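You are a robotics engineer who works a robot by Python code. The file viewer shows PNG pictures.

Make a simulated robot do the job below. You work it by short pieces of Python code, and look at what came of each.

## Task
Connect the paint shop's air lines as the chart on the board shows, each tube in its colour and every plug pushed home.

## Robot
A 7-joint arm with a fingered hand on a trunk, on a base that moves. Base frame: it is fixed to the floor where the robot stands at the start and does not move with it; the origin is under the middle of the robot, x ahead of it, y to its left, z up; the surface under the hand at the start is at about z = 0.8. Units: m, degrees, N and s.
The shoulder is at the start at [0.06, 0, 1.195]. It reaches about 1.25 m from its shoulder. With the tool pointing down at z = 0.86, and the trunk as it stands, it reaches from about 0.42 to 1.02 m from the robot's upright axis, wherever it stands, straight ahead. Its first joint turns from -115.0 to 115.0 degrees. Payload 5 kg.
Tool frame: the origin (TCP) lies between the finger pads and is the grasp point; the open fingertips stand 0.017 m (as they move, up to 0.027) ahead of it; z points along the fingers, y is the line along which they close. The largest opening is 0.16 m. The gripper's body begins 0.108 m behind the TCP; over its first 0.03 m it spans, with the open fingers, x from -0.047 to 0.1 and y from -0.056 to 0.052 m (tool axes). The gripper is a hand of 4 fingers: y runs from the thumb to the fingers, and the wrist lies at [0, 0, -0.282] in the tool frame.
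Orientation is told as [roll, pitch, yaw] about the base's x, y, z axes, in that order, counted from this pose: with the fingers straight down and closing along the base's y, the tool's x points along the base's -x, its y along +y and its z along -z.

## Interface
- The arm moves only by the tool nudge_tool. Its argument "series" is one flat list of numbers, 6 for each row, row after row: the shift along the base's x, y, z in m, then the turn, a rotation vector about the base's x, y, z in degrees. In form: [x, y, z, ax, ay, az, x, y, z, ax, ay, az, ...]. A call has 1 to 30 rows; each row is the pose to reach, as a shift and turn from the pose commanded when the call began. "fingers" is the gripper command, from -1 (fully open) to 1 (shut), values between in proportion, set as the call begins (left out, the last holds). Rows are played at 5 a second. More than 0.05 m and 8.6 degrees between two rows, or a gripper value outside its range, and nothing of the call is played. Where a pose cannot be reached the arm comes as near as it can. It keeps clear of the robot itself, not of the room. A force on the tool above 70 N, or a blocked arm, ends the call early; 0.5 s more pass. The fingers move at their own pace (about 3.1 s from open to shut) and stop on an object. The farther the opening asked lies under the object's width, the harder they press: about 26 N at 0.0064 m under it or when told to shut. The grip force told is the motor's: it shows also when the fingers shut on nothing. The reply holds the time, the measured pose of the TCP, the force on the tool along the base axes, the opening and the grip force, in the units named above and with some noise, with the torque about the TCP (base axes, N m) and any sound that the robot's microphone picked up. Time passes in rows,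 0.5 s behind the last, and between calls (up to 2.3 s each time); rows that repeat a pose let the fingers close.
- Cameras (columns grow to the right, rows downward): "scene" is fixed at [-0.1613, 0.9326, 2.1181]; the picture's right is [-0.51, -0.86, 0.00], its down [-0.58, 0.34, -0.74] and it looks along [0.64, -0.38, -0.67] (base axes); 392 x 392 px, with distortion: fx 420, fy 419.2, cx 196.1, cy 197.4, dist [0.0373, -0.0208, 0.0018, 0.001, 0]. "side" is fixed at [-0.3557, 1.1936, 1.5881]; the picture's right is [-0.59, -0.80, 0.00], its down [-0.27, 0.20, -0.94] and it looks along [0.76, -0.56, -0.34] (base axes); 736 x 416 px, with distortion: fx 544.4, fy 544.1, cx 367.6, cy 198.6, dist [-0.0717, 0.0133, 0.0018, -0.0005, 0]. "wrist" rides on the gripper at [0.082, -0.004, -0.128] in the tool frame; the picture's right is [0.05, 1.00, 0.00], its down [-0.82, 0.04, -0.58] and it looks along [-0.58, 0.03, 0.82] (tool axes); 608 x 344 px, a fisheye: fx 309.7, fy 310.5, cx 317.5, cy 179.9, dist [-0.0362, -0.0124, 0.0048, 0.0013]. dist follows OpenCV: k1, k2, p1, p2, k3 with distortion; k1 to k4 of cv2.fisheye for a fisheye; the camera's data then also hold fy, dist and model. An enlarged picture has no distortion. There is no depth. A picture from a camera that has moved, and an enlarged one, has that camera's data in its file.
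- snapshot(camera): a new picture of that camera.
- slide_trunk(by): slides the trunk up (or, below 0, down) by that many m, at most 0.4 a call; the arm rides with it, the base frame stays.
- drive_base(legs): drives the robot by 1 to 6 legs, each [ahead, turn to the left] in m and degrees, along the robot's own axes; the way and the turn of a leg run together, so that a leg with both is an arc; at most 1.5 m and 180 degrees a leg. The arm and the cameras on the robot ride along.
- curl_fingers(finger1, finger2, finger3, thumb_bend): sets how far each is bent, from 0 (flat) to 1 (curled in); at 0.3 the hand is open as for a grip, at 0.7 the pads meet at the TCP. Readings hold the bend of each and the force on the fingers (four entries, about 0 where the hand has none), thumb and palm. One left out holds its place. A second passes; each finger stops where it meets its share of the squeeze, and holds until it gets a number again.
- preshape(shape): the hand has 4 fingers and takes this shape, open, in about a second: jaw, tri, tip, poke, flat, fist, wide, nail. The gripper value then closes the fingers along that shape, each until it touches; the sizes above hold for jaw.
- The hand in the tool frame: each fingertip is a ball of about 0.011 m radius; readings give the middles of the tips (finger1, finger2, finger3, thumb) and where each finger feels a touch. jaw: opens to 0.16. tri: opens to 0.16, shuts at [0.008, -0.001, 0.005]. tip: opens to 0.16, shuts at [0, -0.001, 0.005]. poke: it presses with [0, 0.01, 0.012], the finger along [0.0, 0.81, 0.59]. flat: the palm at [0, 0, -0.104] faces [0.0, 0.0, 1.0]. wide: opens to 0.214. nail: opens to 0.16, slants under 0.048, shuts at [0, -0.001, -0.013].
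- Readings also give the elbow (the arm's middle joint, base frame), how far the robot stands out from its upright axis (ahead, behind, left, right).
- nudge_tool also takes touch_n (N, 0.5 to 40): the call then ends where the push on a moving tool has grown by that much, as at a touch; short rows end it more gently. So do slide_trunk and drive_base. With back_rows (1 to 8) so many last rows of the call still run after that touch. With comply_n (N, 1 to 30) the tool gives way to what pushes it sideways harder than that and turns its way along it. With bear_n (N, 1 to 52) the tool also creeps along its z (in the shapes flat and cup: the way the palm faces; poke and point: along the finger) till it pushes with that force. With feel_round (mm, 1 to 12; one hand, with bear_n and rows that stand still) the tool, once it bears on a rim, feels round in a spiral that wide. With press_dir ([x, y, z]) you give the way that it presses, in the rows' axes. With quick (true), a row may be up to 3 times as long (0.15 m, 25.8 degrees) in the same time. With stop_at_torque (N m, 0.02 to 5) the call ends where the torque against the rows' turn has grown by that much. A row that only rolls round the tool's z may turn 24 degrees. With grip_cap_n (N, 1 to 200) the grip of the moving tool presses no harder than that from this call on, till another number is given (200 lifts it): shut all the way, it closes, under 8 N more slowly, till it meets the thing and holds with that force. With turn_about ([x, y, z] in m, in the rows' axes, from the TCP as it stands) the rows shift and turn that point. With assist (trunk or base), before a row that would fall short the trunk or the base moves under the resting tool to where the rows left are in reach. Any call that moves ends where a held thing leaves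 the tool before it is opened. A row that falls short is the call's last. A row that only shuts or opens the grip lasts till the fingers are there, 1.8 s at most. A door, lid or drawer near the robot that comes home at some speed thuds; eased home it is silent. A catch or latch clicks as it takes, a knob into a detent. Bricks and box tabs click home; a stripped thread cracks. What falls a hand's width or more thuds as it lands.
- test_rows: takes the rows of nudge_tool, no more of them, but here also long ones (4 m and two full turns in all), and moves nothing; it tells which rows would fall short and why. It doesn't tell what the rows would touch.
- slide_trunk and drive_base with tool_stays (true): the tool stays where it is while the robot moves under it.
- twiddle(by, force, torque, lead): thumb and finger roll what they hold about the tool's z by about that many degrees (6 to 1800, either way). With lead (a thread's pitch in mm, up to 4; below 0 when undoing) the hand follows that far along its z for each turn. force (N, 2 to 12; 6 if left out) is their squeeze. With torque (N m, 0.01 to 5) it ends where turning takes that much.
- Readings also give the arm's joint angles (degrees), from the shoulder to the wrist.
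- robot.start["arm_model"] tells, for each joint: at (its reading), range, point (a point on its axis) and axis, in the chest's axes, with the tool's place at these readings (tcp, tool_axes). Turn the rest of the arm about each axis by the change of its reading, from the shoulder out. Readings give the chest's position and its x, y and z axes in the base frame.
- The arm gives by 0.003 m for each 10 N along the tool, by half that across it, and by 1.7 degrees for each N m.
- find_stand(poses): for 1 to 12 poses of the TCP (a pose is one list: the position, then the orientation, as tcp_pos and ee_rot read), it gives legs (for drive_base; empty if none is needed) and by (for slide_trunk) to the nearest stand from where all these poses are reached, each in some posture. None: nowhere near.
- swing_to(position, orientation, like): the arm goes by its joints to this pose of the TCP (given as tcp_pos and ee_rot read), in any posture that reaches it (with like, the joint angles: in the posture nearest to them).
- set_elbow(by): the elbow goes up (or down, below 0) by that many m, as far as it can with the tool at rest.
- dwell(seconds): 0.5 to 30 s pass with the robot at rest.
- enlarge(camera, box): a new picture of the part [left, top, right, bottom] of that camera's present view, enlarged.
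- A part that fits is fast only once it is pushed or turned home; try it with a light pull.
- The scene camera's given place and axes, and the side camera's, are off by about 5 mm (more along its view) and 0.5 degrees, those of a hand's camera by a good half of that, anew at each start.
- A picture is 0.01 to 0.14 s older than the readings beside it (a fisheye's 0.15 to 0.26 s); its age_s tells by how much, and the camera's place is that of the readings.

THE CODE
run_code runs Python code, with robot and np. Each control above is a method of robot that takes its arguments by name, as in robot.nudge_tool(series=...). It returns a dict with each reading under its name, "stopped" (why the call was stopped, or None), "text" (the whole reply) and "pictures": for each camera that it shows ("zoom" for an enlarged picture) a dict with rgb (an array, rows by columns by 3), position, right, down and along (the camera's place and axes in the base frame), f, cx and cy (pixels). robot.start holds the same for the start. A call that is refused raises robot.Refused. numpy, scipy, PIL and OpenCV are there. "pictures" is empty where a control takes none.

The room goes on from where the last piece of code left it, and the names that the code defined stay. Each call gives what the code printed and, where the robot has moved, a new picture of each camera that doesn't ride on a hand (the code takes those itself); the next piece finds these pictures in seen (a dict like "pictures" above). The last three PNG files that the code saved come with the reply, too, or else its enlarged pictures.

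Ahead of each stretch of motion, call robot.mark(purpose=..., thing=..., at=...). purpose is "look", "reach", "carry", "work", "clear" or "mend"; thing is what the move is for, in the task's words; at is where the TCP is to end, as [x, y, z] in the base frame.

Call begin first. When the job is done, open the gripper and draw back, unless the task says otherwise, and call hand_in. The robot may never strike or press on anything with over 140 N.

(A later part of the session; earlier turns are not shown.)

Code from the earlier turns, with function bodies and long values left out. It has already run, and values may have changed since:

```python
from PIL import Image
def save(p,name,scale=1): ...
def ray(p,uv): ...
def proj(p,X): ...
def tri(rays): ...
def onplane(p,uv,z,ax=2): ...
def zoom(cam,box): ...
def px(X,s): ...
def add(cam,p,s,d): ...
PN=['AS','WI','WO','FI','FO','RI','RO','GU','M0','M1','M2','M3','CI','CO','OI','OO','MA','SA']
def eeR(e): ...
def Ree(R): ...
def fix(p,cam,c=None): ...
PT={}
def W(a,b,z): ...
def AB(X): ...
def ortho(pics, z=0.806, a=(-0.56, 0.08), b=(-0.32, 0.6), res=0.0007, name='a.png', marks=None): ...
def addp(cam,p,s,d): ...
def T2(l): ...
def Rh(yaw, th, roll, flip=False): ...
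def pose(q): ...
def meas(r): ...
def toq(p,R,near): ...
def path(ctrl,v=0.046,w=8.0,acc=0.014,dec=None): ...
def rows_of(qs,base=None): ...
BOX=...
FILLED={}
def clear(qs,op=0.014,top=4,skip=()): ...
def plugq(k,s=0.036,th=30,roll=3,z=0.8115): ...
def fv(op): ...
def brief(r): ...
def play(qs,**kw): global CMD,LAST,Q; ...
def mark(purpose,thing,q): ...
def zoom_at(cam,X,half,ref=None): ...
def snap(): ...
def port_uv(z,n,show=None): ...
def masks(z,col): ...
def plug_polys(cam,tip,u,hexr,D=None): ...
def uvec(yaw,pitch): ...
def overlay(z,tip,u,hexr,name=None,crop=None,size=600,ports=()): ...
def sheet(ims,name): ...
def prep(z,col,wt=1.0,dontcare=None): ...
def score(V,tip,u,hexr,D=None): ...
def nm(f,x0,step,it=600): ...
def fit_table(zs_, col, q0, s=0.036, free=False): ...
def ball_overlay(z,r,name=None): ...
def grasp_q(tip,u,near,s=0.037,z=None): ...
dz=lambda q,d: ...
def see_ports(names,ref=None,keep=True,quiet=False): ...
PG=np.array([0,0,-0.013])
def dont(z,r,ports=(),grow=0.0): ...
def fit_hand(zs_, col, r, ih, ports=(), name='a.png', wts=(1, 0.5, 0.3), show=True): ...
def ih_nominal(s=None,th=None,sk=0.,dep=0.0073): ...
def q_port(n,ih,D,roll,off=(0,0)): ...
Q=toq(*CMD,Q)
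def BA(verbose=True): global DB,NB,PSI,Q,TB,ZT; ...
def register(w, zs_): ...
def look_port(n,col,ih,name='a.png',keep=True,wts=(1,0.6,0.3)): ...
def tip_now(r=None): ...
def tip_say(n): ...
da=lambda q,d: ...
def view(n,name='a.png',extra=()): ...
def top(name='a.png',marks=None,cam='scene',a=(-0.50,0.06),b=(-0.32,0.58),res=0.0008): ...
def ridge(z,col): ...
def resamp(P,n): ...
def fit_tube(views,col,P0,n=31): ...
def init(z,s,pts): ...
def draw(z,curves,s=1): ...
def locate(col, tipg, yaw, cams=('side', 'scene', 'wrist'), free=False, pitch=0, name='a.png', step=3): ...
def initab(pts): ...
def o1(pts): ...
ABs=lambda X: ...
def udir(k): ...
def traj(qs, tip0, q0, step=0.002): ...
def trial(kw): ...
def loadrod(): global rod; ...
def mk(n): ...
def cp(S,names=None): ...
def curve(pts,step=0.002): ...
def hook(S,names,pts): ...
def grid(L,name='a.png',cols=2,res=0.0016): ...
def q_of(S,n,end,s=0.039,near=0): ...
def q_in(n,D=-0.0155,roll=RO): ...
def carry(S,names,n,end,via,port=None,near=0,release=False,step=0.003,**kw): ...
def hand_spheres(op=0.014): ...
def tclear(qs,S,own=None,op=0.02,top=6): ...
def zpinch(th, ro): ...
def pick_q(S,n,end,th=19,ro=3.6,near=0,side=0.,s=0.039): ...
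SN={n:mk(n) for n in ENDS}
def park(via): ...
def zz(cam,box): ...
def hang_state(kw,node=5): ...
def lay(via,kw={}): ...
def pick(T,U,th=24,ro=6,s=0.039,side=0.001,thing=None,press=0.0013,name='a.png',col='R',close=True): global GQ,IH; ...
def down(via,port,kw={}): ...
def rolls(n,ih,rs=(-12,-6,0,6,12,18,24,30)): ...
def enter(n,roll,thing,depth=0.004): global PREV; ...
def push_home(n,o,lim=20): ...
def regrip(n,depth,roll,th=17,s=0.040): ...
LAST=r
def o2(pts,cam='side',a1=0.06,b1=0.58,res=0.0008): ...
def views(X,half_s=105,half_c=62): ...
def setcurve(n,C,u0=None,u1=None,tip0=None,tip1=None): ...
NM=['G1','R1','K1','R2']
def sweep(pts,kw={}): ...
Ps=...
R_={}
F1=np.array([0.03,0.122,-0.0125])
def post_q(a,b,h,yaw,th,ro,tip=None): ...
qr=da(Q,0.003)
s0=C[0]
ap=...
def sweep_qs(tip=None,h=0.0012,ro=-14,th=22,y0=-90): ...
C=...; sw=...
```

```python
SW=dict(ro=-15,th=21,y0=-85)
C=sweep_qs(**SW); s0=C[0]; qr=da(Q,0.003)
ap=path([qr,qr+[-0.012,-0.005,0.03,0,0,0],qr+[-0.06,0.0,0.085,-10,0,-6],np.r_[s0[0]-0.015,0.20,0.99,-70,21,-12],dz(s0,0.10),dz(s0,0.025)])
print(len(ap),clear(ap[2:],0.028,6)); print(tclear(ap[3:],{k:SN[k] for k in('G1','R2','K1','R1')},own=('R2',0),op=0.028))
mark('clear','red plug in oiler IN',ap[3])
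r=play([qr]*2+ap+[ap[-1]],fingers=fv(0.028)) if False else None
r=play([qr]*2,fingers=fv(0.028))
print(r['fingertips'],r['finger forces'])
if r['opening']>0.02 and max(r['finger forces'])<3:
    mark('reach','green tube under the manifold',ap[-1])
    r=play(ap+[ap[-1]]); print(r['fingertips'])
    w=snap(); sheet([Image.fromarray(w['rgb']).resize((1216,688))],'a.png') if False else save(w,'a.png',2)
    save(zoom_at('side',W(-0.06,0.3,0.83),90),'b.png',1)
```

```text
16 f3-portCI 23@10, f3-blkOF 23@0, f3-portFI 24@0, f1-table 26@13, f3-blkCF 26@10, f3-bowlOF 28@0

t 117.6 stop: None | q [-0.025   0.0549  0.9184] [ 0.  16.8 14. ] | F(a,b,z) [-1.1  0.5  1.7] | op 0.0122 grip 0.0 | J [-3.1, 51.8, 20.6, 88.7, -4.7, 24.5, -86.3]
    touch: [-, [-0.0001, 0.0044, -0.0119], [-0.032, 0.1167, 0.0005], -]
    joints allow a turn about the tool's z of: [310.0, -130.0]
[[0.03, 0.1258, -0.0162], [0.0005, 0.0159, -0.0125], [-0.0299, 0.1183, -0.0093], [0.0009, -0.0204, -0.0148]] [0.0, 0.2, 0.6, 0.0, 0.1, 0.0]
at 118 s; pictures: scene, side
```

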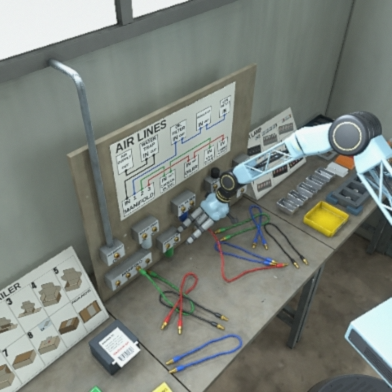

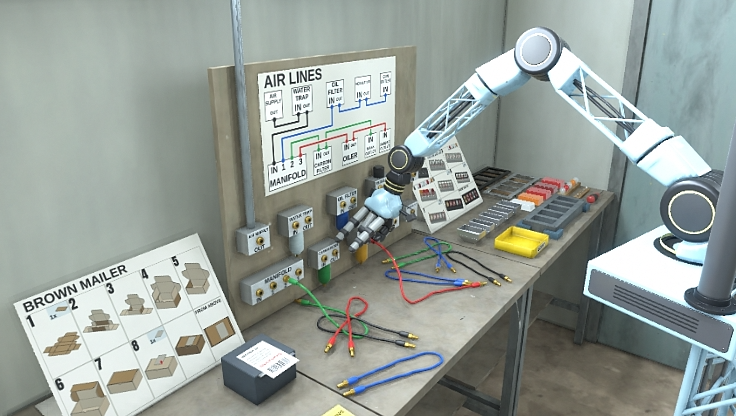

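```python
mark('reach','green tube under the manifold',ap[-1])
r=play(ap+[ap[-1]]); print(r['fingertips'],r['opening'])
w=snap(); save(w,'a.png',2)
save(zoom_at('side',W(-0.06,0.3,0.83),90),'b.png',1)
```

```text
t 121.6 stop: None | q [-0.1499  0.2833  0.8806] [-85.1  20.9 -15.2] | F(a,b,z) [-1.  -0.5 -0.6] | op 0.0282 grip 0.1 | J [-51.0, 65.0, -13.8, 64.0, -1.5, 73.2, 19.7]
    joints allow a turn about the tool's z of: [180.0, -220.0]
[[0.0287, 0.1251, -0.0147], [0.0008, 0.0238, -0.0116], [-0.0301, 0.1239, -0.0146], [0.0006, -0.0268, -0.0148]] 0.0282
at 122 s; pictures: scene, side, a.png, b.png
```

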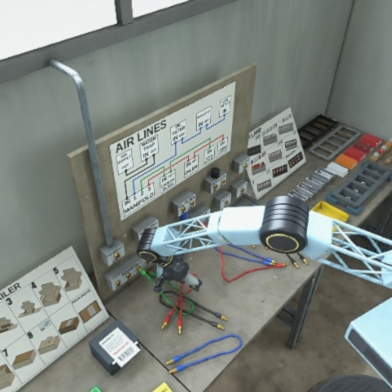

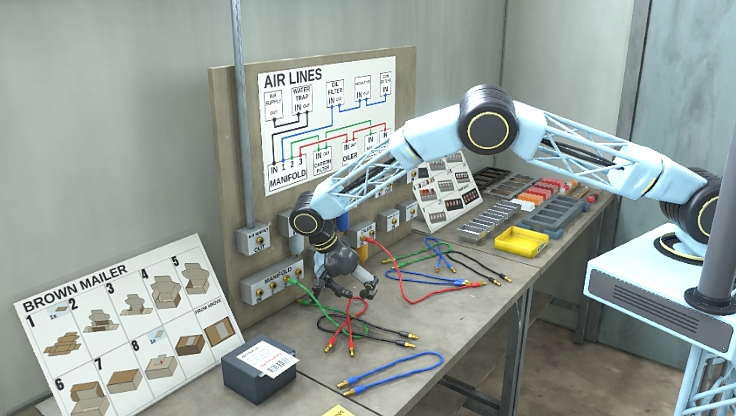

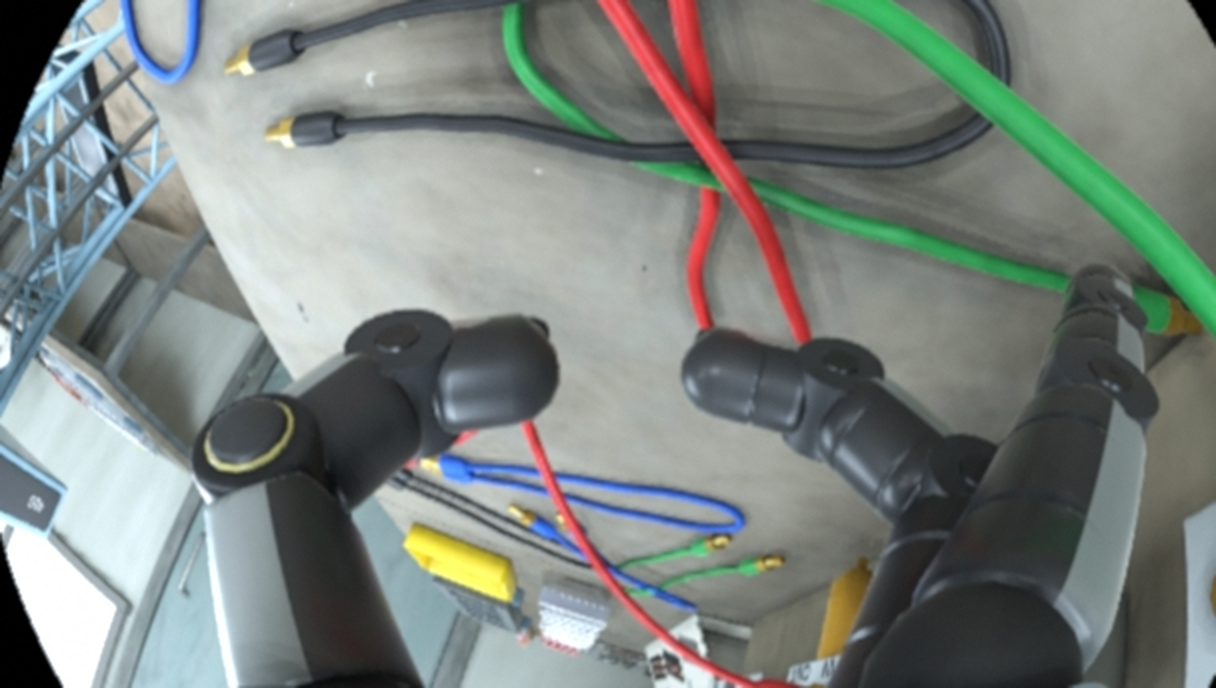

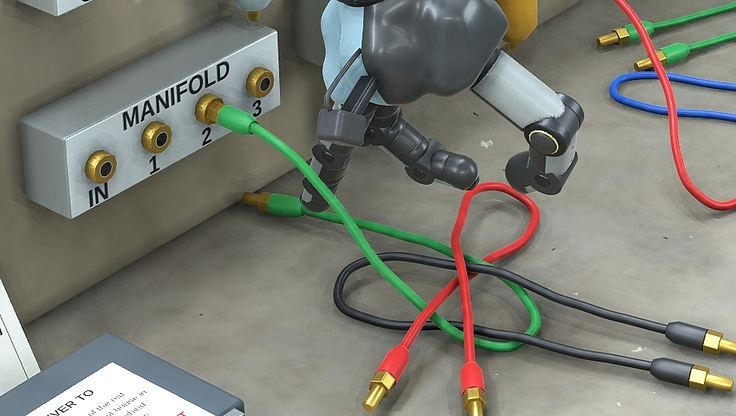

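```python
tipn=np.array(r['fingertips'][0]); C=sweep_qs(tip=tipn,**SW)
dn=path([Q,dz(C[0],0.004),C[0]],v=0.012,w=4,acc=0.006,dec=0.004)
sw=path(C,v=0.018,w=4,acc=0.006)
mark('work','green tube: draw its free plug out from under the manifold',C[-1])
r=play(dn+sw+[sw[-1]]); print(r['finger forces'])
w=snap(); save(w,'a.png',2)
save(zoom_at('side',W(-0.12,0.2,0.83),100),'b.png',1)
```

```text
t 125.4 stop: None | q [-0.235   0.1583  0.8667] [-105.3   25.2  -21. ] | F(a,b,z) [-0.1 -0.5 -0.1] | op 0.0282 grip 0.1 | J [-46.3, 59.7, -16.5, 81.9, 4.1, 70.6, 25.8]
    joints allow a turn about the tool's z of: [180.0, -240.0]
[0.0, 0.0, 0.1, 0.0, 0.0, 0.0]
at 126 s; pictures: scene, side, a.png, b.png
```

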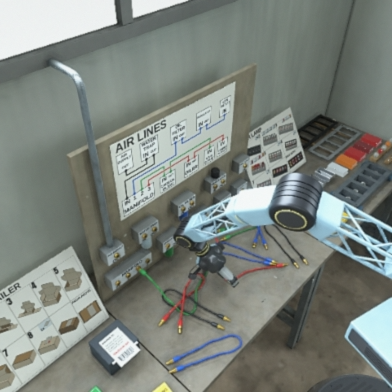

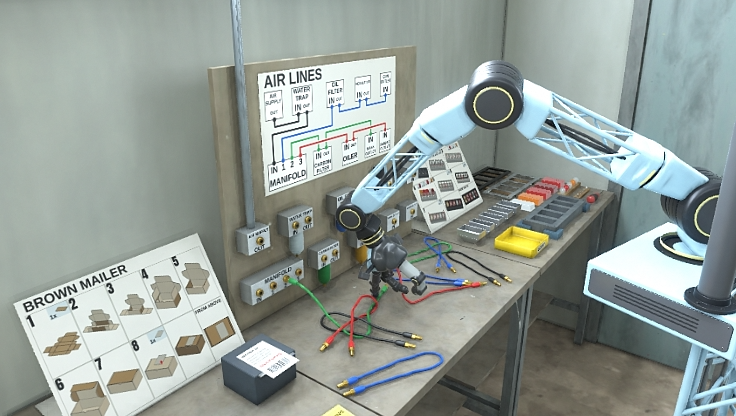

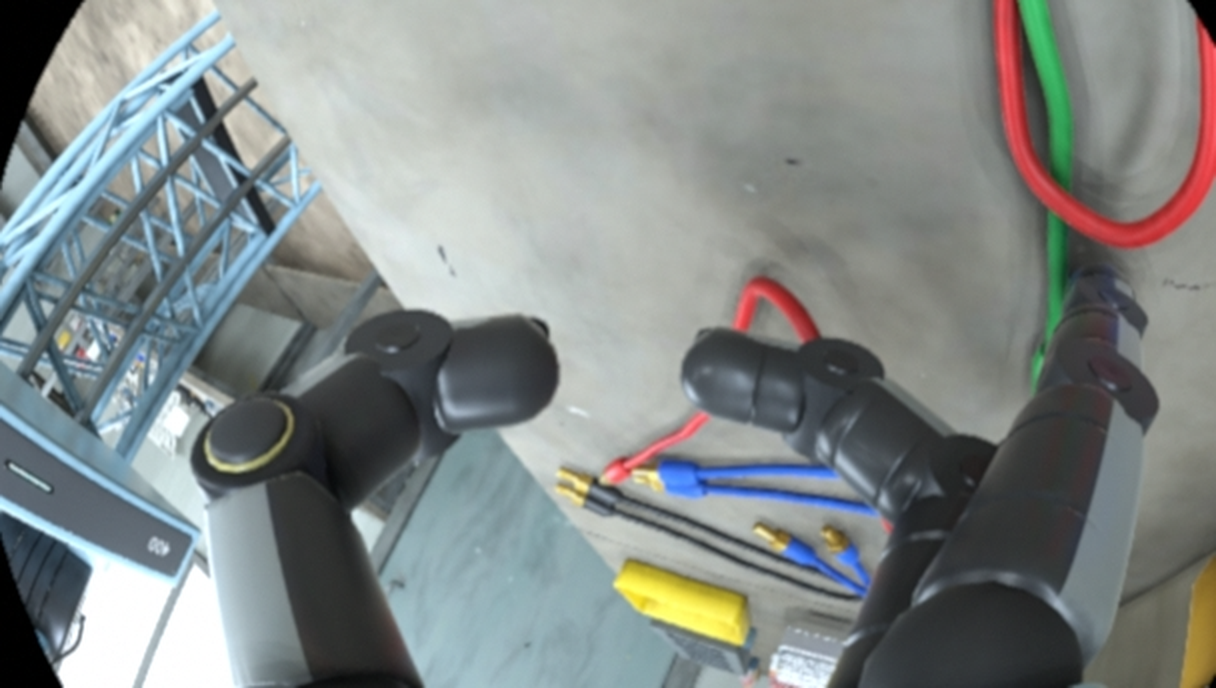

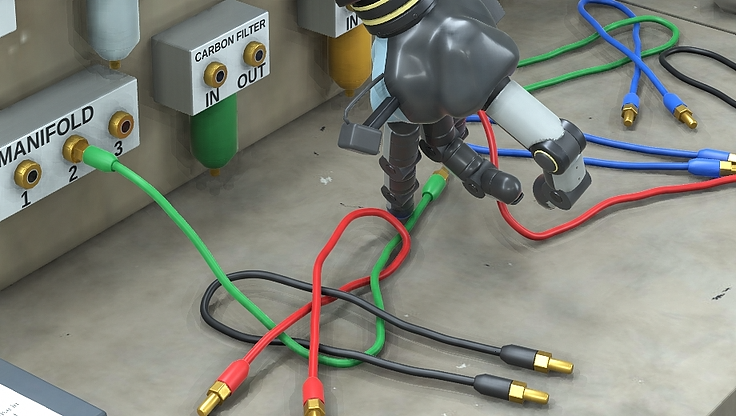

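```python
T,U,H=locate('G',(-0.125,0.07,0.8066),-90,cams=('side',),step=8)
g=grasp_q(T,U,-90,s=0.039); g[2]=zpinch(17,3.5); g[4]=17; g[5]=3.5
print(g,clear(g,0.022),'|',tclear(g,{k:SN[k] for k in('R2','B2')}))
top('b.png',cam='side')
```

```text
G tip [-0.108   0.0785  0.8074] yaw -73.6 pitch 1.7 score 333
[ -0.119    0.1159   0.8139 -73.5793  17.       3.5   ] thtip-table 1@0, f1-table 2@0, f2tip-table 4@0, th-table 5@0 | th-R2[8] -4
at 126 s; pictures: a.png, b.png
```

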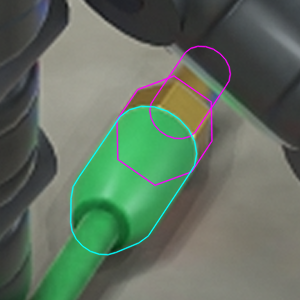

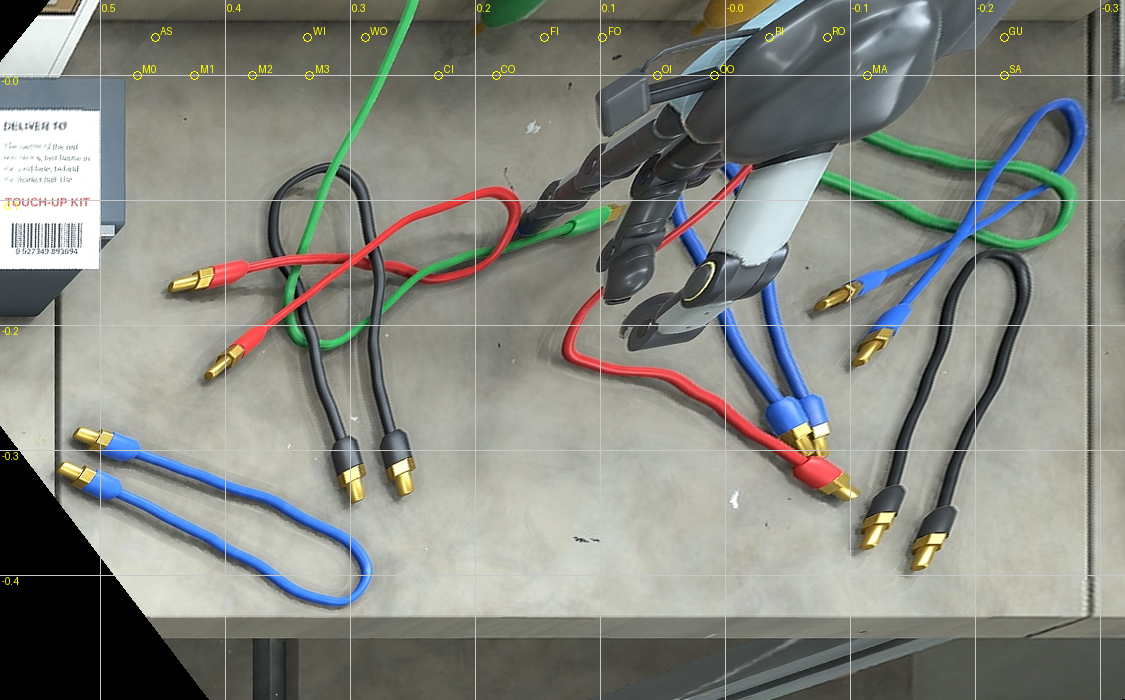

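```python
hv=dz(g,0.028)
qs=path([Q,Q+[0.003,0,0.035,0,0,3],np.r_[-0.15,0.135,0.905,-82,19,-4],dz(hv,0.03),hv],v=0.03,w=7,acc=0.01)
print(len(qs),clear(qs,0.022),'|',tclear(qs,{k:SN[k] for k in('R2','B2')}))
mark('reach','green free plug',g)
r=play(qs+[qs[-1]],fingers=fv(0.022))
T,U,H=locate('G',AB(T),-73.6,cams=('wrist',),step=4)
save(snap(),'b.png',2)
```

```text
10 f1-table 6@0, f1-bowlCF 10@9, f1-blkCF 21@6, f3-blkCF 26@7 | th-R2[7] -13, thtip-R2[7] -12
t 128.2 stop: None | q [-0.1192  0.1145  0.8425] [-73.7  16.8   3.3] | F(a,b,z) [ 0.8 -0.2  1.1] | op 0.021 grip 0.0 | J [-43.1, 55.2, -15.6, 91.8, -8.0, 31.6, 9.0]
    joints allow a turn about the tool's z of: [210.0, -220.0]
G tip [-0.109   0.0818  0.806 ] yaw -76.5 pitch -1.3 score 552
at 128 s; pictures: scene, side, a.png, b.png
```

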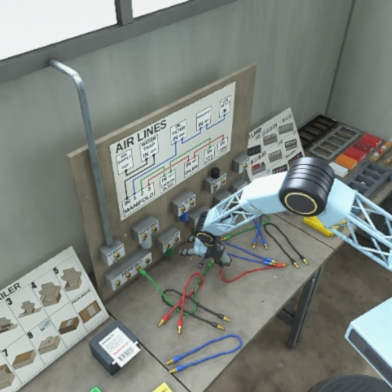

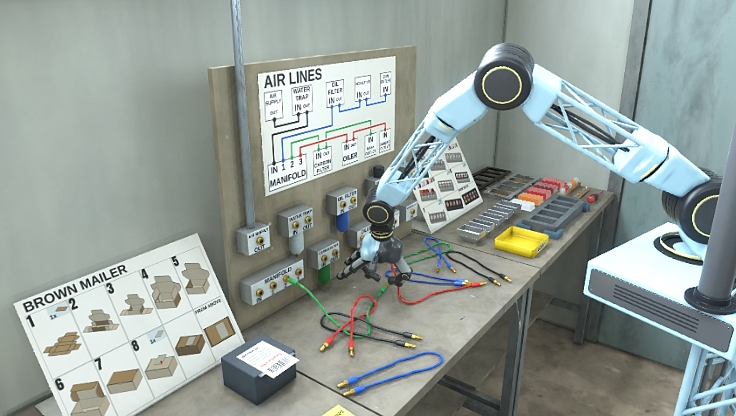

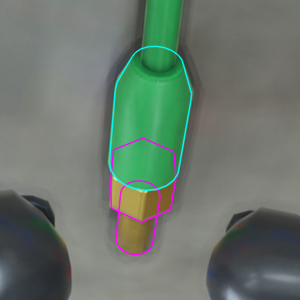

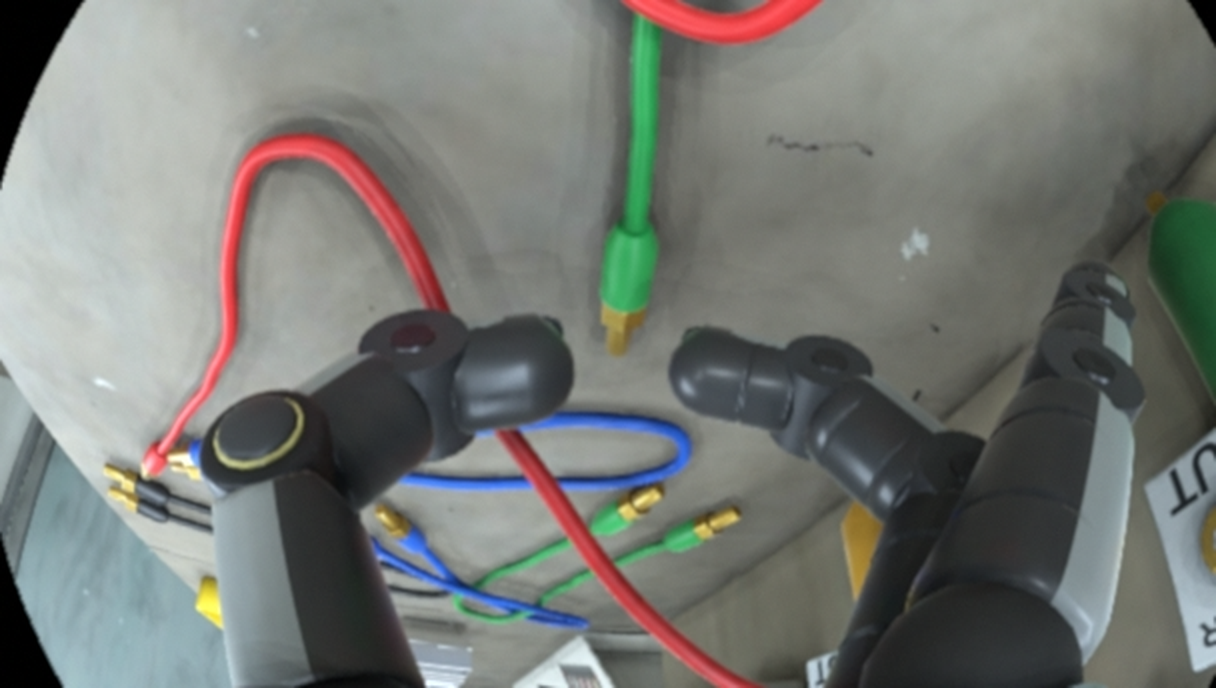

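```python
save(zoom_at('side',W(-0.15,0.1,0.83),60),'a.png',1)
save(zoom_at('scene',W(-0.15,0.1,0.83),36),'b.png',2)
```

```text
at 128 s; pictures: a.png, b.png
```

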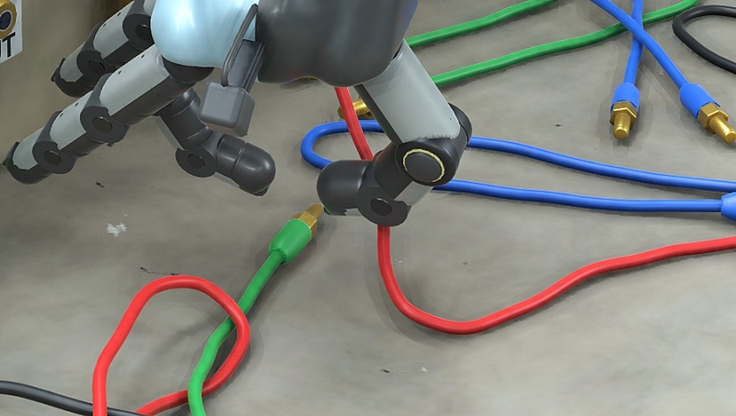

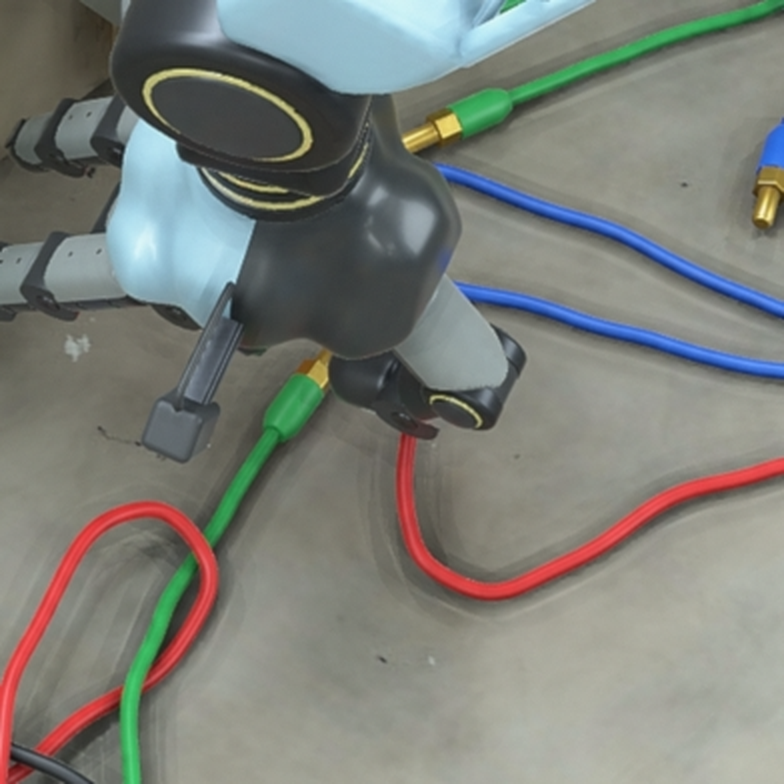

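```python
r=pick(T,U,th=17,ro=3.5,s=0.039,col='G')
save(zoom_at('side',W(-0.15,0.1,0.82),60),'b.png',1)
```

```text
grasp [ -0.1171   0.12     0.8126 -76.5465  17.       3.5   ] thtip-table -0@0, f1-table 0@0, f2tip-table 2@0
t 130.1 stop: None | q [-0.1167  0.1184  0.8145] [-76.3  16.8   3.1] | F(a,b,z) [ 2.5 -0.4  3.7] | op 0.021 grip 0.1 | J [-43.4, 58.2, -15.8, 89.6, -6.9, 31.8, 11.5]
    joints allow a turn about the tool's z of: [210.0, -220.0]
[0.0, 0.0, 0.1, 0.0, 0.0, 0.0]
t 132.1 stop: None | q [-0.1166  0.1181  0.8153] [-76.6  16.9   3.7] | F(a,b,z) [0.6 0.1 5. ] | op 0.0052 grip 12.0 | J [-43.7, 58.2, -16.1, 90.0, -6.7, 31.1, 12.0]
    mean force: [0.46, -0.56, 4.4]
    touch: [[0.0329, 0.1167, 0.0003], [-0.0033, 0.005, -0.0054], -, [-0.0013, -0.0084, -0.0053]]
    joints allow a turn about the tool's z of: [210.0, -220.0]
[0.8, 8.5, 0.0, 0.1, 7.7, 0.1] [0.0002, 0.0119, -0.0113] [-0.0005, -0.0173, -0.014]
in hand: s 35.1 depth 7.8 side 2.4 | lean 18.8 skew 0.2 | score 391 [ -4.2  -2.4  -0.3  -0.2  -1.8 107.7]
at 132 s; pictures: scene, side, a.png, b.png
```

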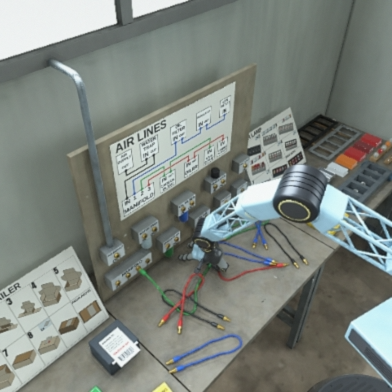

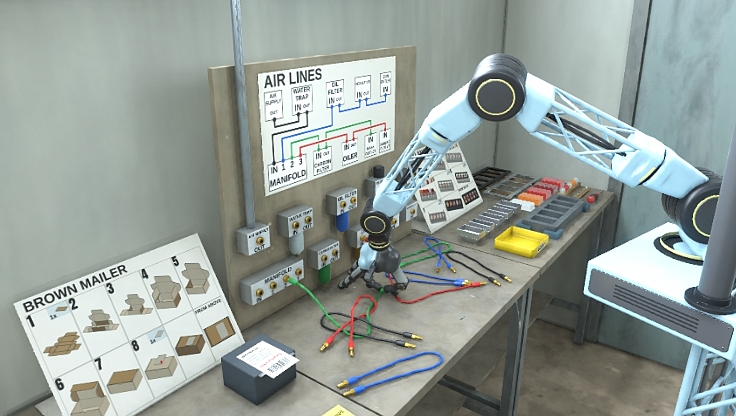

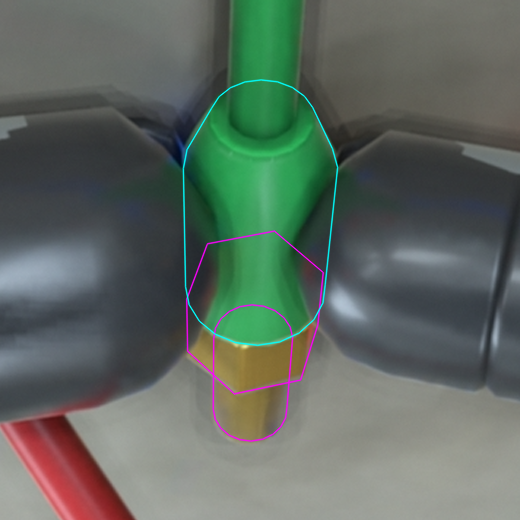

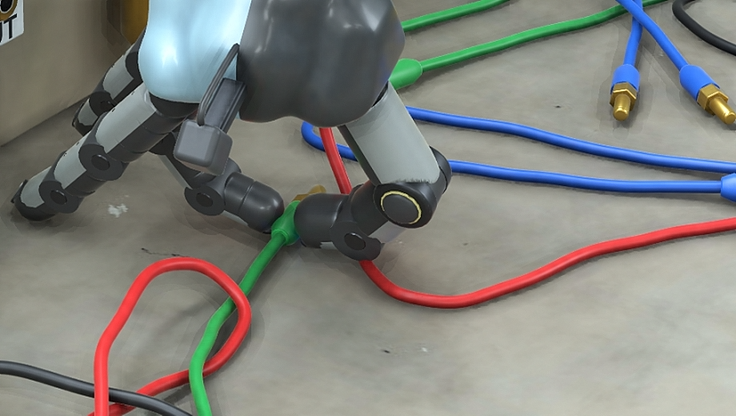

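```python
for k in list(BOX):
    if k.startswith('blk') or k=='man': b=list(BOX[k]); b[5]+=0.003; BOX[k]=tuple(b)
ihg=ih_nominal(0.036,13,dep=0.0095)
rolls('CI',ihg,(6,12,15,18,24))
SN.update(R_['B'])
S1=carry(SN,NM,'G1',1,[(-0.13,0.14,0.88,-65),(-0.12,0.21,0.93,-20)],port='CI',near=-76)
grid([SN,S1])
```

```text
CI 6 f3-man -10@0, f3-bowlWT -6@0, body-blkWT 4@0, body-blkOF 6@0
CI 12 f3-bowlWT -8@0, body-portFI 1@0, f3-man 2@0, body-blkOF 4@0
CI 15 f3-bowlWT -8@0, body-portFI -0@0, body-blkOF 4@0, f3-blkWT 5@0
CI 18 f3-bowlWT -8@0, body-portFI 1@0, body-blkOF 4@0, f3-blkWT 4@0
CI 24 f3-bowlWT -8@0, f3-blkWT 3@0, body-bowlOF 5@0, body-portFI 5@0
at 132 s; pictures: a.png
```

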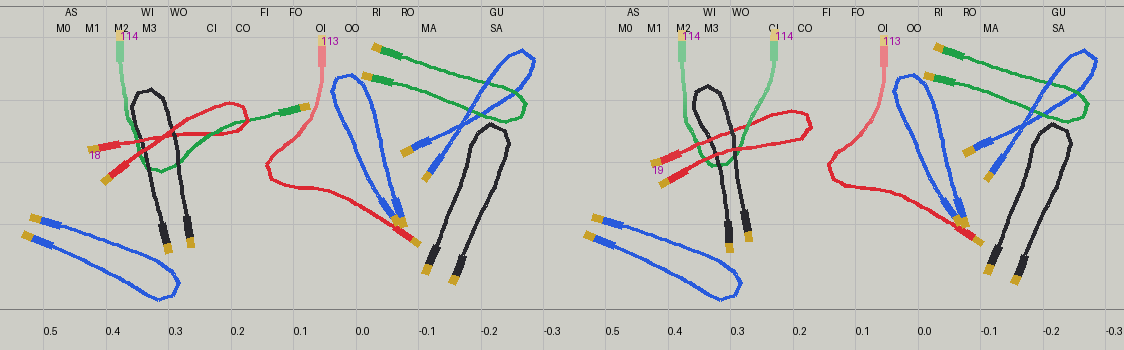

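```python
def clear_d(qs,op=0.014,skip=(),filled=None):
    nm,C,r=hand_spheres(op); best={}; filled=FILLED if filled is None else filled
    B={k:v for k,v in BOX.items() if not k.startswith('bowl')}; CY={}; CZ={k:v for k,v in BOX.items() if k.startswith('bowl')}
    for n in PN:
        q=AB(PT[n])
        if n in skip: continue
        CY['port'+n]=(0,0.01,q[1],q[2],0.009)
        if n in filled: CY['plug'+n]=(-0.036,0,q[1],q[2],0.007); CY['tube'+n]=(-0.06,-0.036,q[1],q[2],0.003)
    for i,q in enumerate(np.atleast_2d(qs)):
        p,R=pose(q); X=p+C@R.T; X=np.stack([X@NB-DB,X@TB,X[:,2]],1); D={}
        for k,b in B.items():
            lo=np.array(b[0::2]);hi=np.array(b[1::2]); e=np.maximum(lo-X,X-hi); D[k]=np.linalg.norm(np.maximum(e,0),axis=1)+np.minimum(e.max(1),0)-r
        for k,(a0,a1,b,z,rr) in CY.items():
            e=np.stack([np.maximum(a0-X[:,0],X[:,0]-a1),np.hypot(X[:,1]-b,X[:,2]-z)-rr],1); D[k]=np.linalg.norm(np.maximum(e,0),axis=1)+np.minimum(e.max(1),0)-r
        for k,b in CZ.items():
            e=np.stack([np.maximum(b[4]-X[:,2],X[:,2]-b[5]),np.hypot(X[:,0]-(b[0]+b[1])/2,X[:,1]-(b[2]+b[3])/2)-0.018],1); D[k]=np.linalg.norm(np.maximum(e,0),axis=1)+np.minimum(e.max(1),0)-r
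        for k,d in D.items():
            for j in np.where(d<0.03)[0]:
                key=(nm[j],k)
                if d[j]<best.get(key,(9,))[0]: best[key]=(d[j],i)
    return sorted(best.items(),key=lambda kv:kv[1][0])
def clear(qs,op=0.014,top=4,skip=(),filled=None):
    return ', '.join('%s-%s %.0f@%d'%(k[0],k[1],v[0]*1000,v[1]) for k,v in clear_d(qs,op,skip,filled)[:top])
order=['CI','M3','CO','MA','SA','OO','M1','M0','WO','FI','AS','WI','FO','RI','RO','GU']
fl=dict(FILLED)
for n in order:
    for s in ((0.035,0.041) if n=='CI' else (0.041,)):
        ih=ih_nominal(s,13,dep=0.0095); L=[(clear_d(q_port(n,ih,-0.0155,ro),0.006,(n,),fl)[0][1][0],ro) for ro in range(-20,36,2)]
        d,ro=max(L); ok=[r_ for d_,r_ in L if d_>0]
        print(n,s,'best roll',ro,clear(q_port(n,ih,-0.0155,ro),0.006,3,(n,),fl),'| ok',ok)
    fl[n]='x'
```

```text
CI 0.035 best roll 10 f3-bowlWT -4@0, f3-man -2@0, body-portFI 2@0 | ok []
CI 0.041 best roll 12 f3-bowlWT 1@0, f3-man 3@0, body-portFI 6@0 | ok [12, 14, 16]
M3 0.041 best roll 28 th-plugCI 5@0, body-portWI 6@0, body-portWO 7@0 | ok [12, 14, 16, 22, 24, 26, 28, 30, 32, 34]
CO 0.041 best roll 28 body-portFI 5@0, f3-bowlWT 6@0, body-portFO 8@0 | ok [20, 22, 24, 26, 28, 30, 32, 34]
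MA 0.041 best roll 18 f3-blkRE 9@0, body-blkGU 9@0, body-blkRE 9@0 | ok [10, 12, 14, 16, 18, 20, 22, 24, 26, 28, 30, 32, 34]
SA 0.041 best roll 30 f3-blkGU 7@0, body-portGU 7@0, body-blkGU 9@0 | ok [12, 14, 16, 18, 20, 22, 24, 26, 28, 30, 32, 34]
OO 0.041 best roll 34 f3-bowlOF 2@0, body-portRI 2@0, f3-blkOF 6@0 | ok [34]
M1 0.041 best roll -8 th-plugM2 4@0, body-portAS 5@0, thtip-plugM2 5@0 | ok [-16, -14, -12, -10, -8, -6, -4]
M0 0.041 best roll -6 body-portAS 3@0, th-plugM1 3@0, thtip-plugM1 4@0 | ok [-16, -14, -12, -10, -8, -6, -4]
WO 0.041 best roll 32 thtip-blkWT 23@0, f2tip-blkWT 24@0, f2-blkWT 25@0 | ok [-20, -18, -16, 0, 2, 4, 6, 8, 10, 12, 14, 16, 18, 20, 22, 24, 26, 28, 30, 32, 34]
FI 0.041 best roll 32 th-portFO 14@0, thtip-portFO 15@0, thtip-blkOF 23@0 | ok [12, 14, 16, 18, 20, 22, 24, 26, 28, 30, 32, 34]
AS 0.041 best roll 10 body-pipe 21@0, thtip-blkAS 23@0, th-blkAS 24@0 | ok [-20, -18, -16, -14, -12, -10, -8, -6, -4, -2, 0, 2, 4, 6, 8, 10, 12, 14, 16, 18, 20, 22, 24, 26, 28, 30, 32, 34]
WI 0.041 best roll 4 f3-blkAS -5@0, th-plugWO -5@0, thtip-plugWO -4@0 | ok []
FO 0.041 best roll 34 f2tip-plugFI 22@0, f2-plugFI 23@0, thtip-blkOF 23@0 | ok [2, 4, 6, 8, 10, 12, 14, 16, 18, 20, 22, 24, 26, 28, 30, 32, 34]
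RI 0.041 best roll 32 th-portRO 14@0, thtip-portRO 15@0, thtip-blkRE 23@0 | ok [12, 14, 16, 18, 20, 22, 24, 26, 28, 30, 32, 34]
RO 0.041 best roll 34 f2tip-plugRI 22@0, f2-plugRI 23@0, thtip-blkRE 23@0 | ok [2, 4, 6, 8, 10, 12, 14, 16, 18, 20, 22, 24, 26, 28, 30, 32, 34]
GU 0.041 best roll 32 thtip-blkGU 23@0, th-blkGU 24@0, f2tip-blkGU 24@0 | ok [12, 14, 16, 18, 20, 22, 24, 26, 28, 30, 32, 34]
at 132 s; pictures: none, as the robot has not moved
```

```python
y=np.radians(Q[3]); g2=Q-np.r_[0.0062*np.cos(y),0.0062*np.sin(y),0,0,0,0]
mark('reach','green free plug: pinch farther back on the sleeve',g2)
r=play([Q]*3+[(Q+g2)/2,g2],fingers=fv(0.020)); print(r['finger forces'],r['fingertips'][1],r['fingertips'][3])
w=snap(); save(zoom_at('wrist',W(*g2[:3]),80,w),'b.png',1)
r=play([g2]*4,fingers=1.0); print(r['finger forces'],r['fingertips'][1],r['fingertips'][3])
w=snap(); zw=zoom_at('wrist',W(*g2[:3]),80,w)
IH,_=fit_hand([zw],'G',r,ih_nominal(0.041,17),name='a.png')
```

```text
t 134.4 stop: None | q [-0.1187  0.123   0.8143] [-76.3  16.9   3.3] | F(a,b,z) [ 3.7 -3.4  5.8] | op 0.0199 grip 0.0 | J [-44.0, 58.3, -16.0, 89.7, -6.8, 31.7, 12.1]
    joints allow a turn about the tool's z of: [210.0, -220.0]
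[0.1, 0.1, 0.1, 0.0, 0.0, 0.0] [-0.0001, 0.0212, -0.0108] [0.0004, -0.0222, -0.0142]
t 136.0 stop: None | q [-0.1176  0.1242  0.8141] [-76.7  16.8   3.5] | F(a,b,z) [ 0.4 -0.6  5.1] | op 0.0077 grip 5.0 | J [-44.1, 58.2, -16.1, 89.9, -6.7, 31.4, 12.3]
    mean force: [1.48, -1.27, 5.18]
    touch: [[0.033, 0.1178, -0.0007], [-0.0003, 0.0046, -0.0083], -, [0.0002, -0.0077, -0.0081]]
    joints allow a turn about the tool's z of: [210.0, -220.0]
[0.8, 3.9, 0.1, 0.0, 3.4, 0.1] [-0.0003, 0.0122, -0.0118] [0.0002, -0.0173, -0.015]
in hand: s 44.9 depth 8.6 side 1.3 | lean 17.8 skew -1.0 | score 349 [ 3.8 -1.2 -1.3  1.  -0.8 44.6]
at 136 s; pictures: scene, side, b.png, a.png
```

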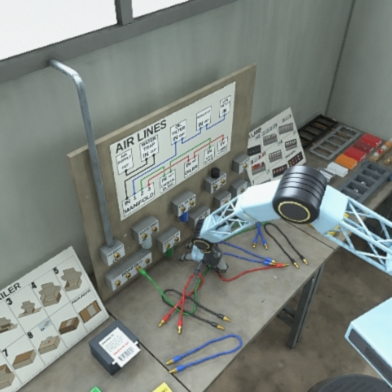

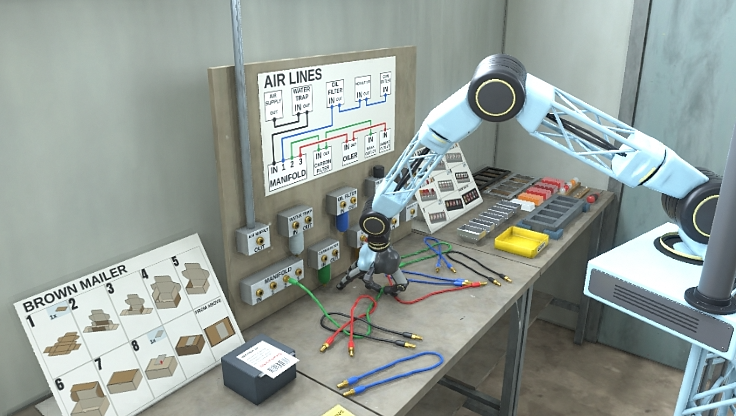

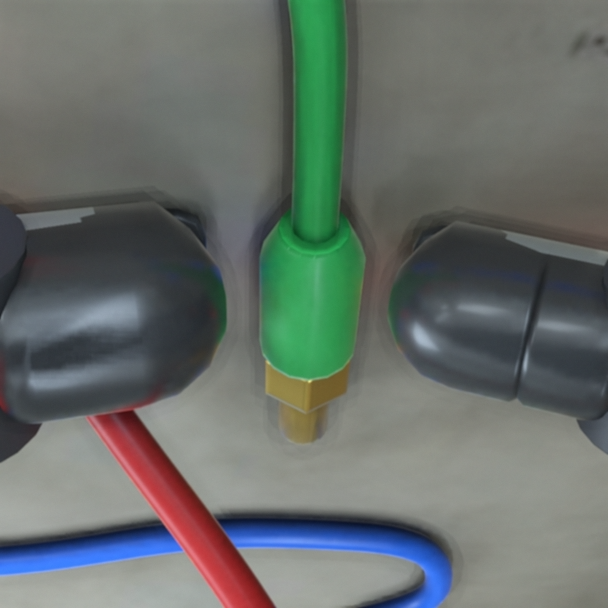

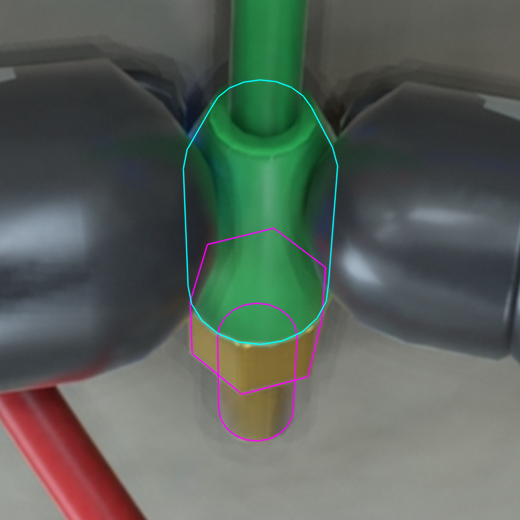

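```python
rr=robot.snapshot(camera='wrist'); print(rr['text'][:600])
w=rr['pictures']['wrist']; X=W(*Q[:3])
zs_=[zoom_at('wrist',X,80,w),zoom_at('side',X,30),zoom_at('scene',X,20)]
IH,_=fit_hand(zs_,'G',LAST,IH,name='a.png',wts=(1,0.6,0.3))
```

```text
taken
in hand: s 45.3 depth 9.0 side 1.0 | lean 17.0 skew -0.3 | score 449 [  0.5   0.2  -0.4  -0.6   0.8 109.3]
at 136 s; pictures: a.png
```

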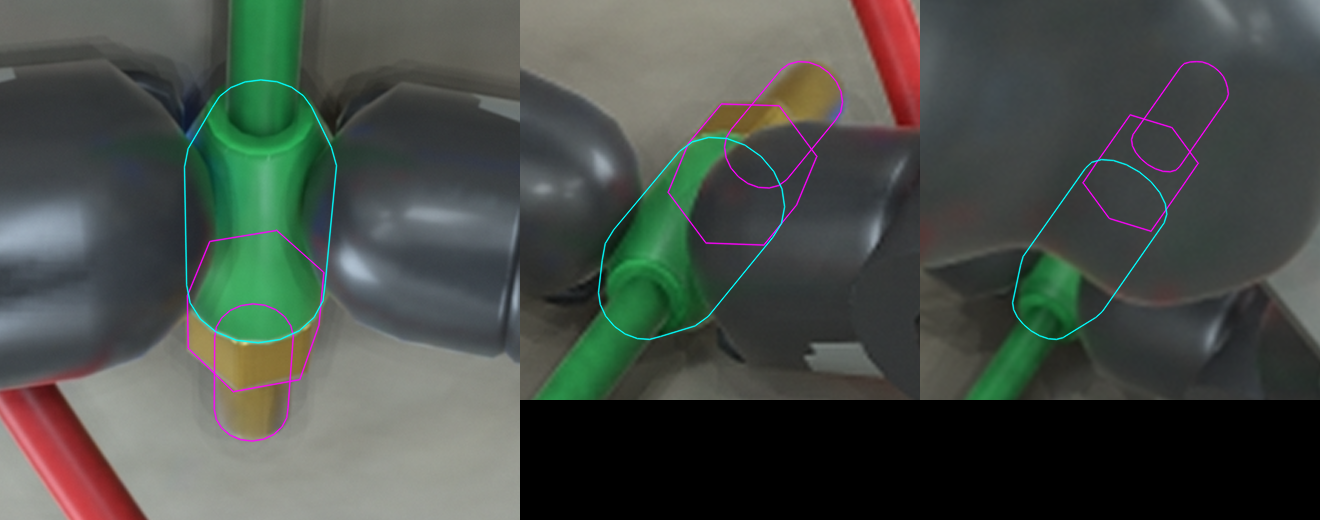

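```python
ihg=ih_nominal(0.044,13,dep=0.0095); RL=12
pre=q_port('CI',ihg,0.032,RL)
qs=path([Q,Q+[-0.004,0.002,0.025,0,0,0],np.r_[-0.145,0.15,0.885,-60,15,6],np.r_[-0.135,0.215,0.93,-15,13,11],da(pre,-0.02),pre],v=0.035,w=7,acc=0.008)
print(len(qs),clear(qs[1:],0.05,5),'|',tclear(qs[2:],{k:SN[k] for k in('R2','G1')},own=('G1',1)))
mark('carry','green free plug to carbon filter IN',pre)
r=play(qs); print(r['finger forces'],r['fingertips'])
if not r['stopped']:
    r=robot.curl_fingers(finger1=0.0,finger3=0.0); LAST=r; print(r['finger forces'],r['fingertips'])
    IH,IC=look_port('CI','G',ihg)
```

```text
16 f3-blkCF 9@2, f3-portCO 11@3, f1-bowlCF 14@0, thtip-table 16@0, f3-portCI 17@4 | th-R2[8] -0, thtip-R2[8] 1
t 139.7 stop: None | q [-0.0741  0.2248  0.9238] [-0.  12.8 12. ] | F(a,b,z) [-0.5  1.   0. ] | op 0.0024 grip 26.1 | J [-13.3, 51.5, 26.3, 90.0, -24.7, 28.2, -56.5]
    touch: [-, [-0.0016, 0.0049, -0.0021], -, [-0.0034, -0.008, -0.0021]]
    joints allow a turn about the tool's z of: [290.0, -140.0]
[0.0, 21.1, 0.0, 0.0, 21.1, 0.0] [[0.0302, 0.0963, 0.0041], [-0.0003, 0.0117, -0.0112], [-0.03, 0.0948, 0.004], [0.0008, -0.0169, -0.0123]]
[0.0, 21.2, 0.0, 0.0, 21.1, 0.1] [[0.0299, 0.1229, -0.0137], [-0.0003, 0.0117, -0.0112], [-0.0304, 0.1221, -0.0133], [0.0008, -0.0169, -0.0123]]
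reg ['AS', 'CI', 'CO'] mm [ 0.2 -0.1  0.9] deg [ 0.03 -0.04  0.05] res 0.3
in hand: s 46.2 depth 9.9 side 2.3 | lean 14.7 skew -0.4 | score 360 [ 1.9 -2.2 -0.6  0.4 -1.7 56.7]
tip from port (a,b,z) mm [-29.9  -2.1  -2.4] yaw 0.7 pitch -1.9
at 141 s; pictures: scene, side, a.png
```

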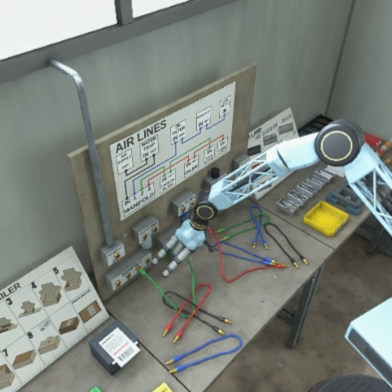

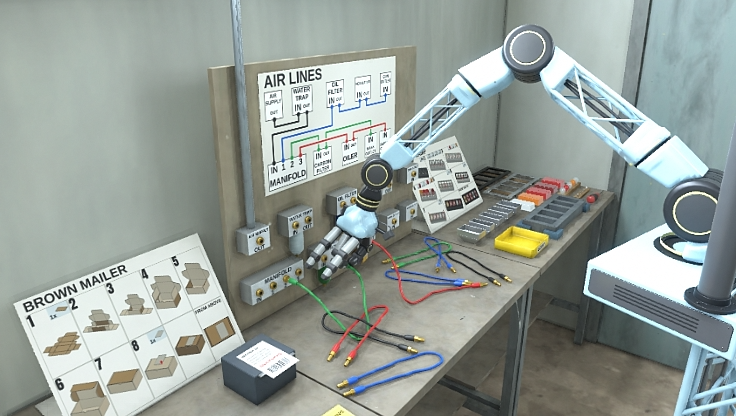

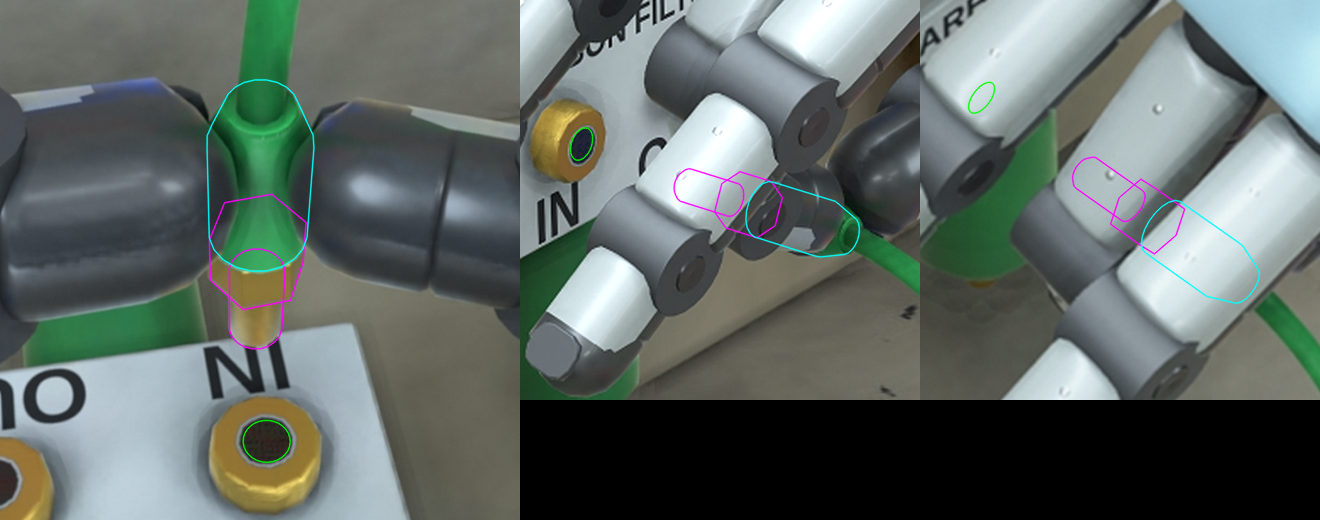

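```python
r,o=enter('CI',12,'green plug into carbon filter IN')
view('CI')
```

```text
home [-0.031   0.2297  0.9251 -0.2574 14.908  12.    ] f3-man 7@0, f3-bowlWT 8@0, body-portFI 16@0, f3-blkWT 17@0
t 143.9 stop: None | q [-0.0427  0.228   0.9237] [-0.3 14.5 11.9] | F(a,b,z) [ 0.   0.4 -0.5] | op 0.1293 grip 20.5 | J [-14.2, 53.4, 25.6, 85.5, -25.2, 28.9, -56.6]
    touch: [-, [-0.0031, 0.005, -0.002], -, [-0.0037, -0.0082, -0.003]]
    joints allow a turn about the tool's z of: [290.0, -140.0]
   tip by readings mm [ 4.  -0.9 -2.1] yaw 0.2 pitch -0.2
at 144 s; pictures: scene, side, a.png
```

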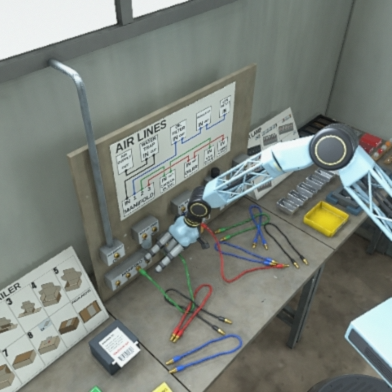

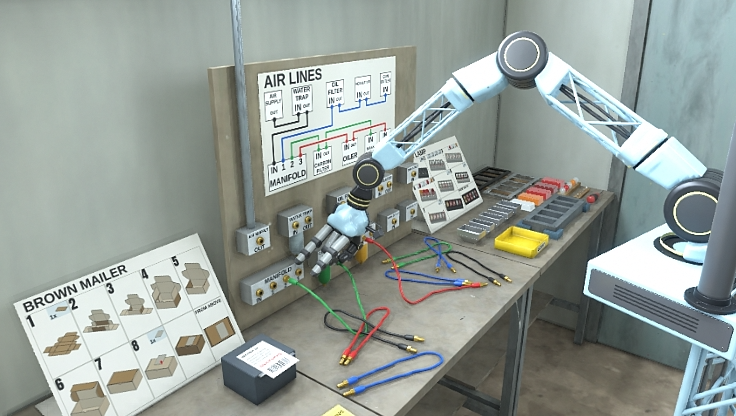

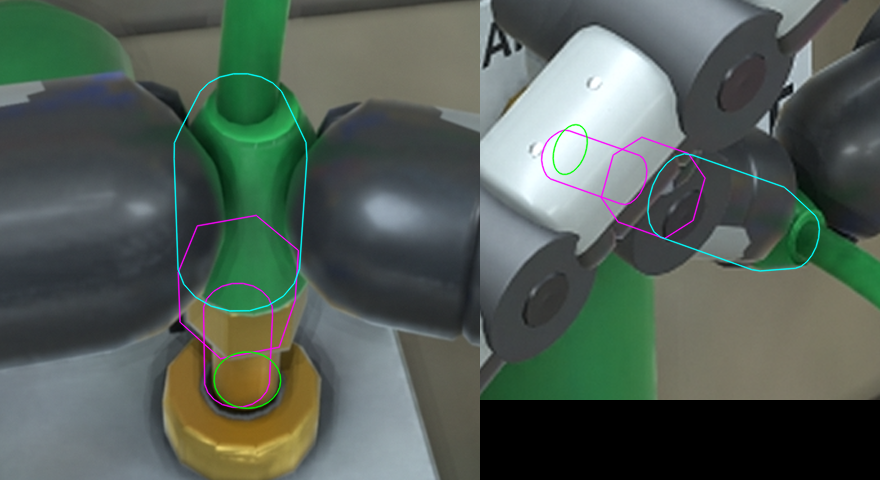

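```python
r,o=push_home('CI',o*np.array([1,0.6,0.6]))
view('CI')
```

```text
t 146.5 stop: None | q [-0.0282  0.2276  0.9263] [-0.4 14.5 12. ] | F(a,b,z) [-6.8 -0.3 -1.2] | op 0.1293 grip 20.7 | J [-14.2, 54.9, 26.1, 82.3, -25.0, 30.8, -57.5]
    touch: [-, [0.0004, 0.0047, -0.0025], -, [0.001, -0.009, -0.0004]]
    joints allow a turn about the tool's z of: [290.0, -140.0]
   tip by readings mm [18.5 -1.4  0.5] yaw -0.0 pitch -0.2
[0.1, 20.8, 0.1, 0.0, 21.4, 0.0]
at 146 s; pictures: scene, side, a.png
```

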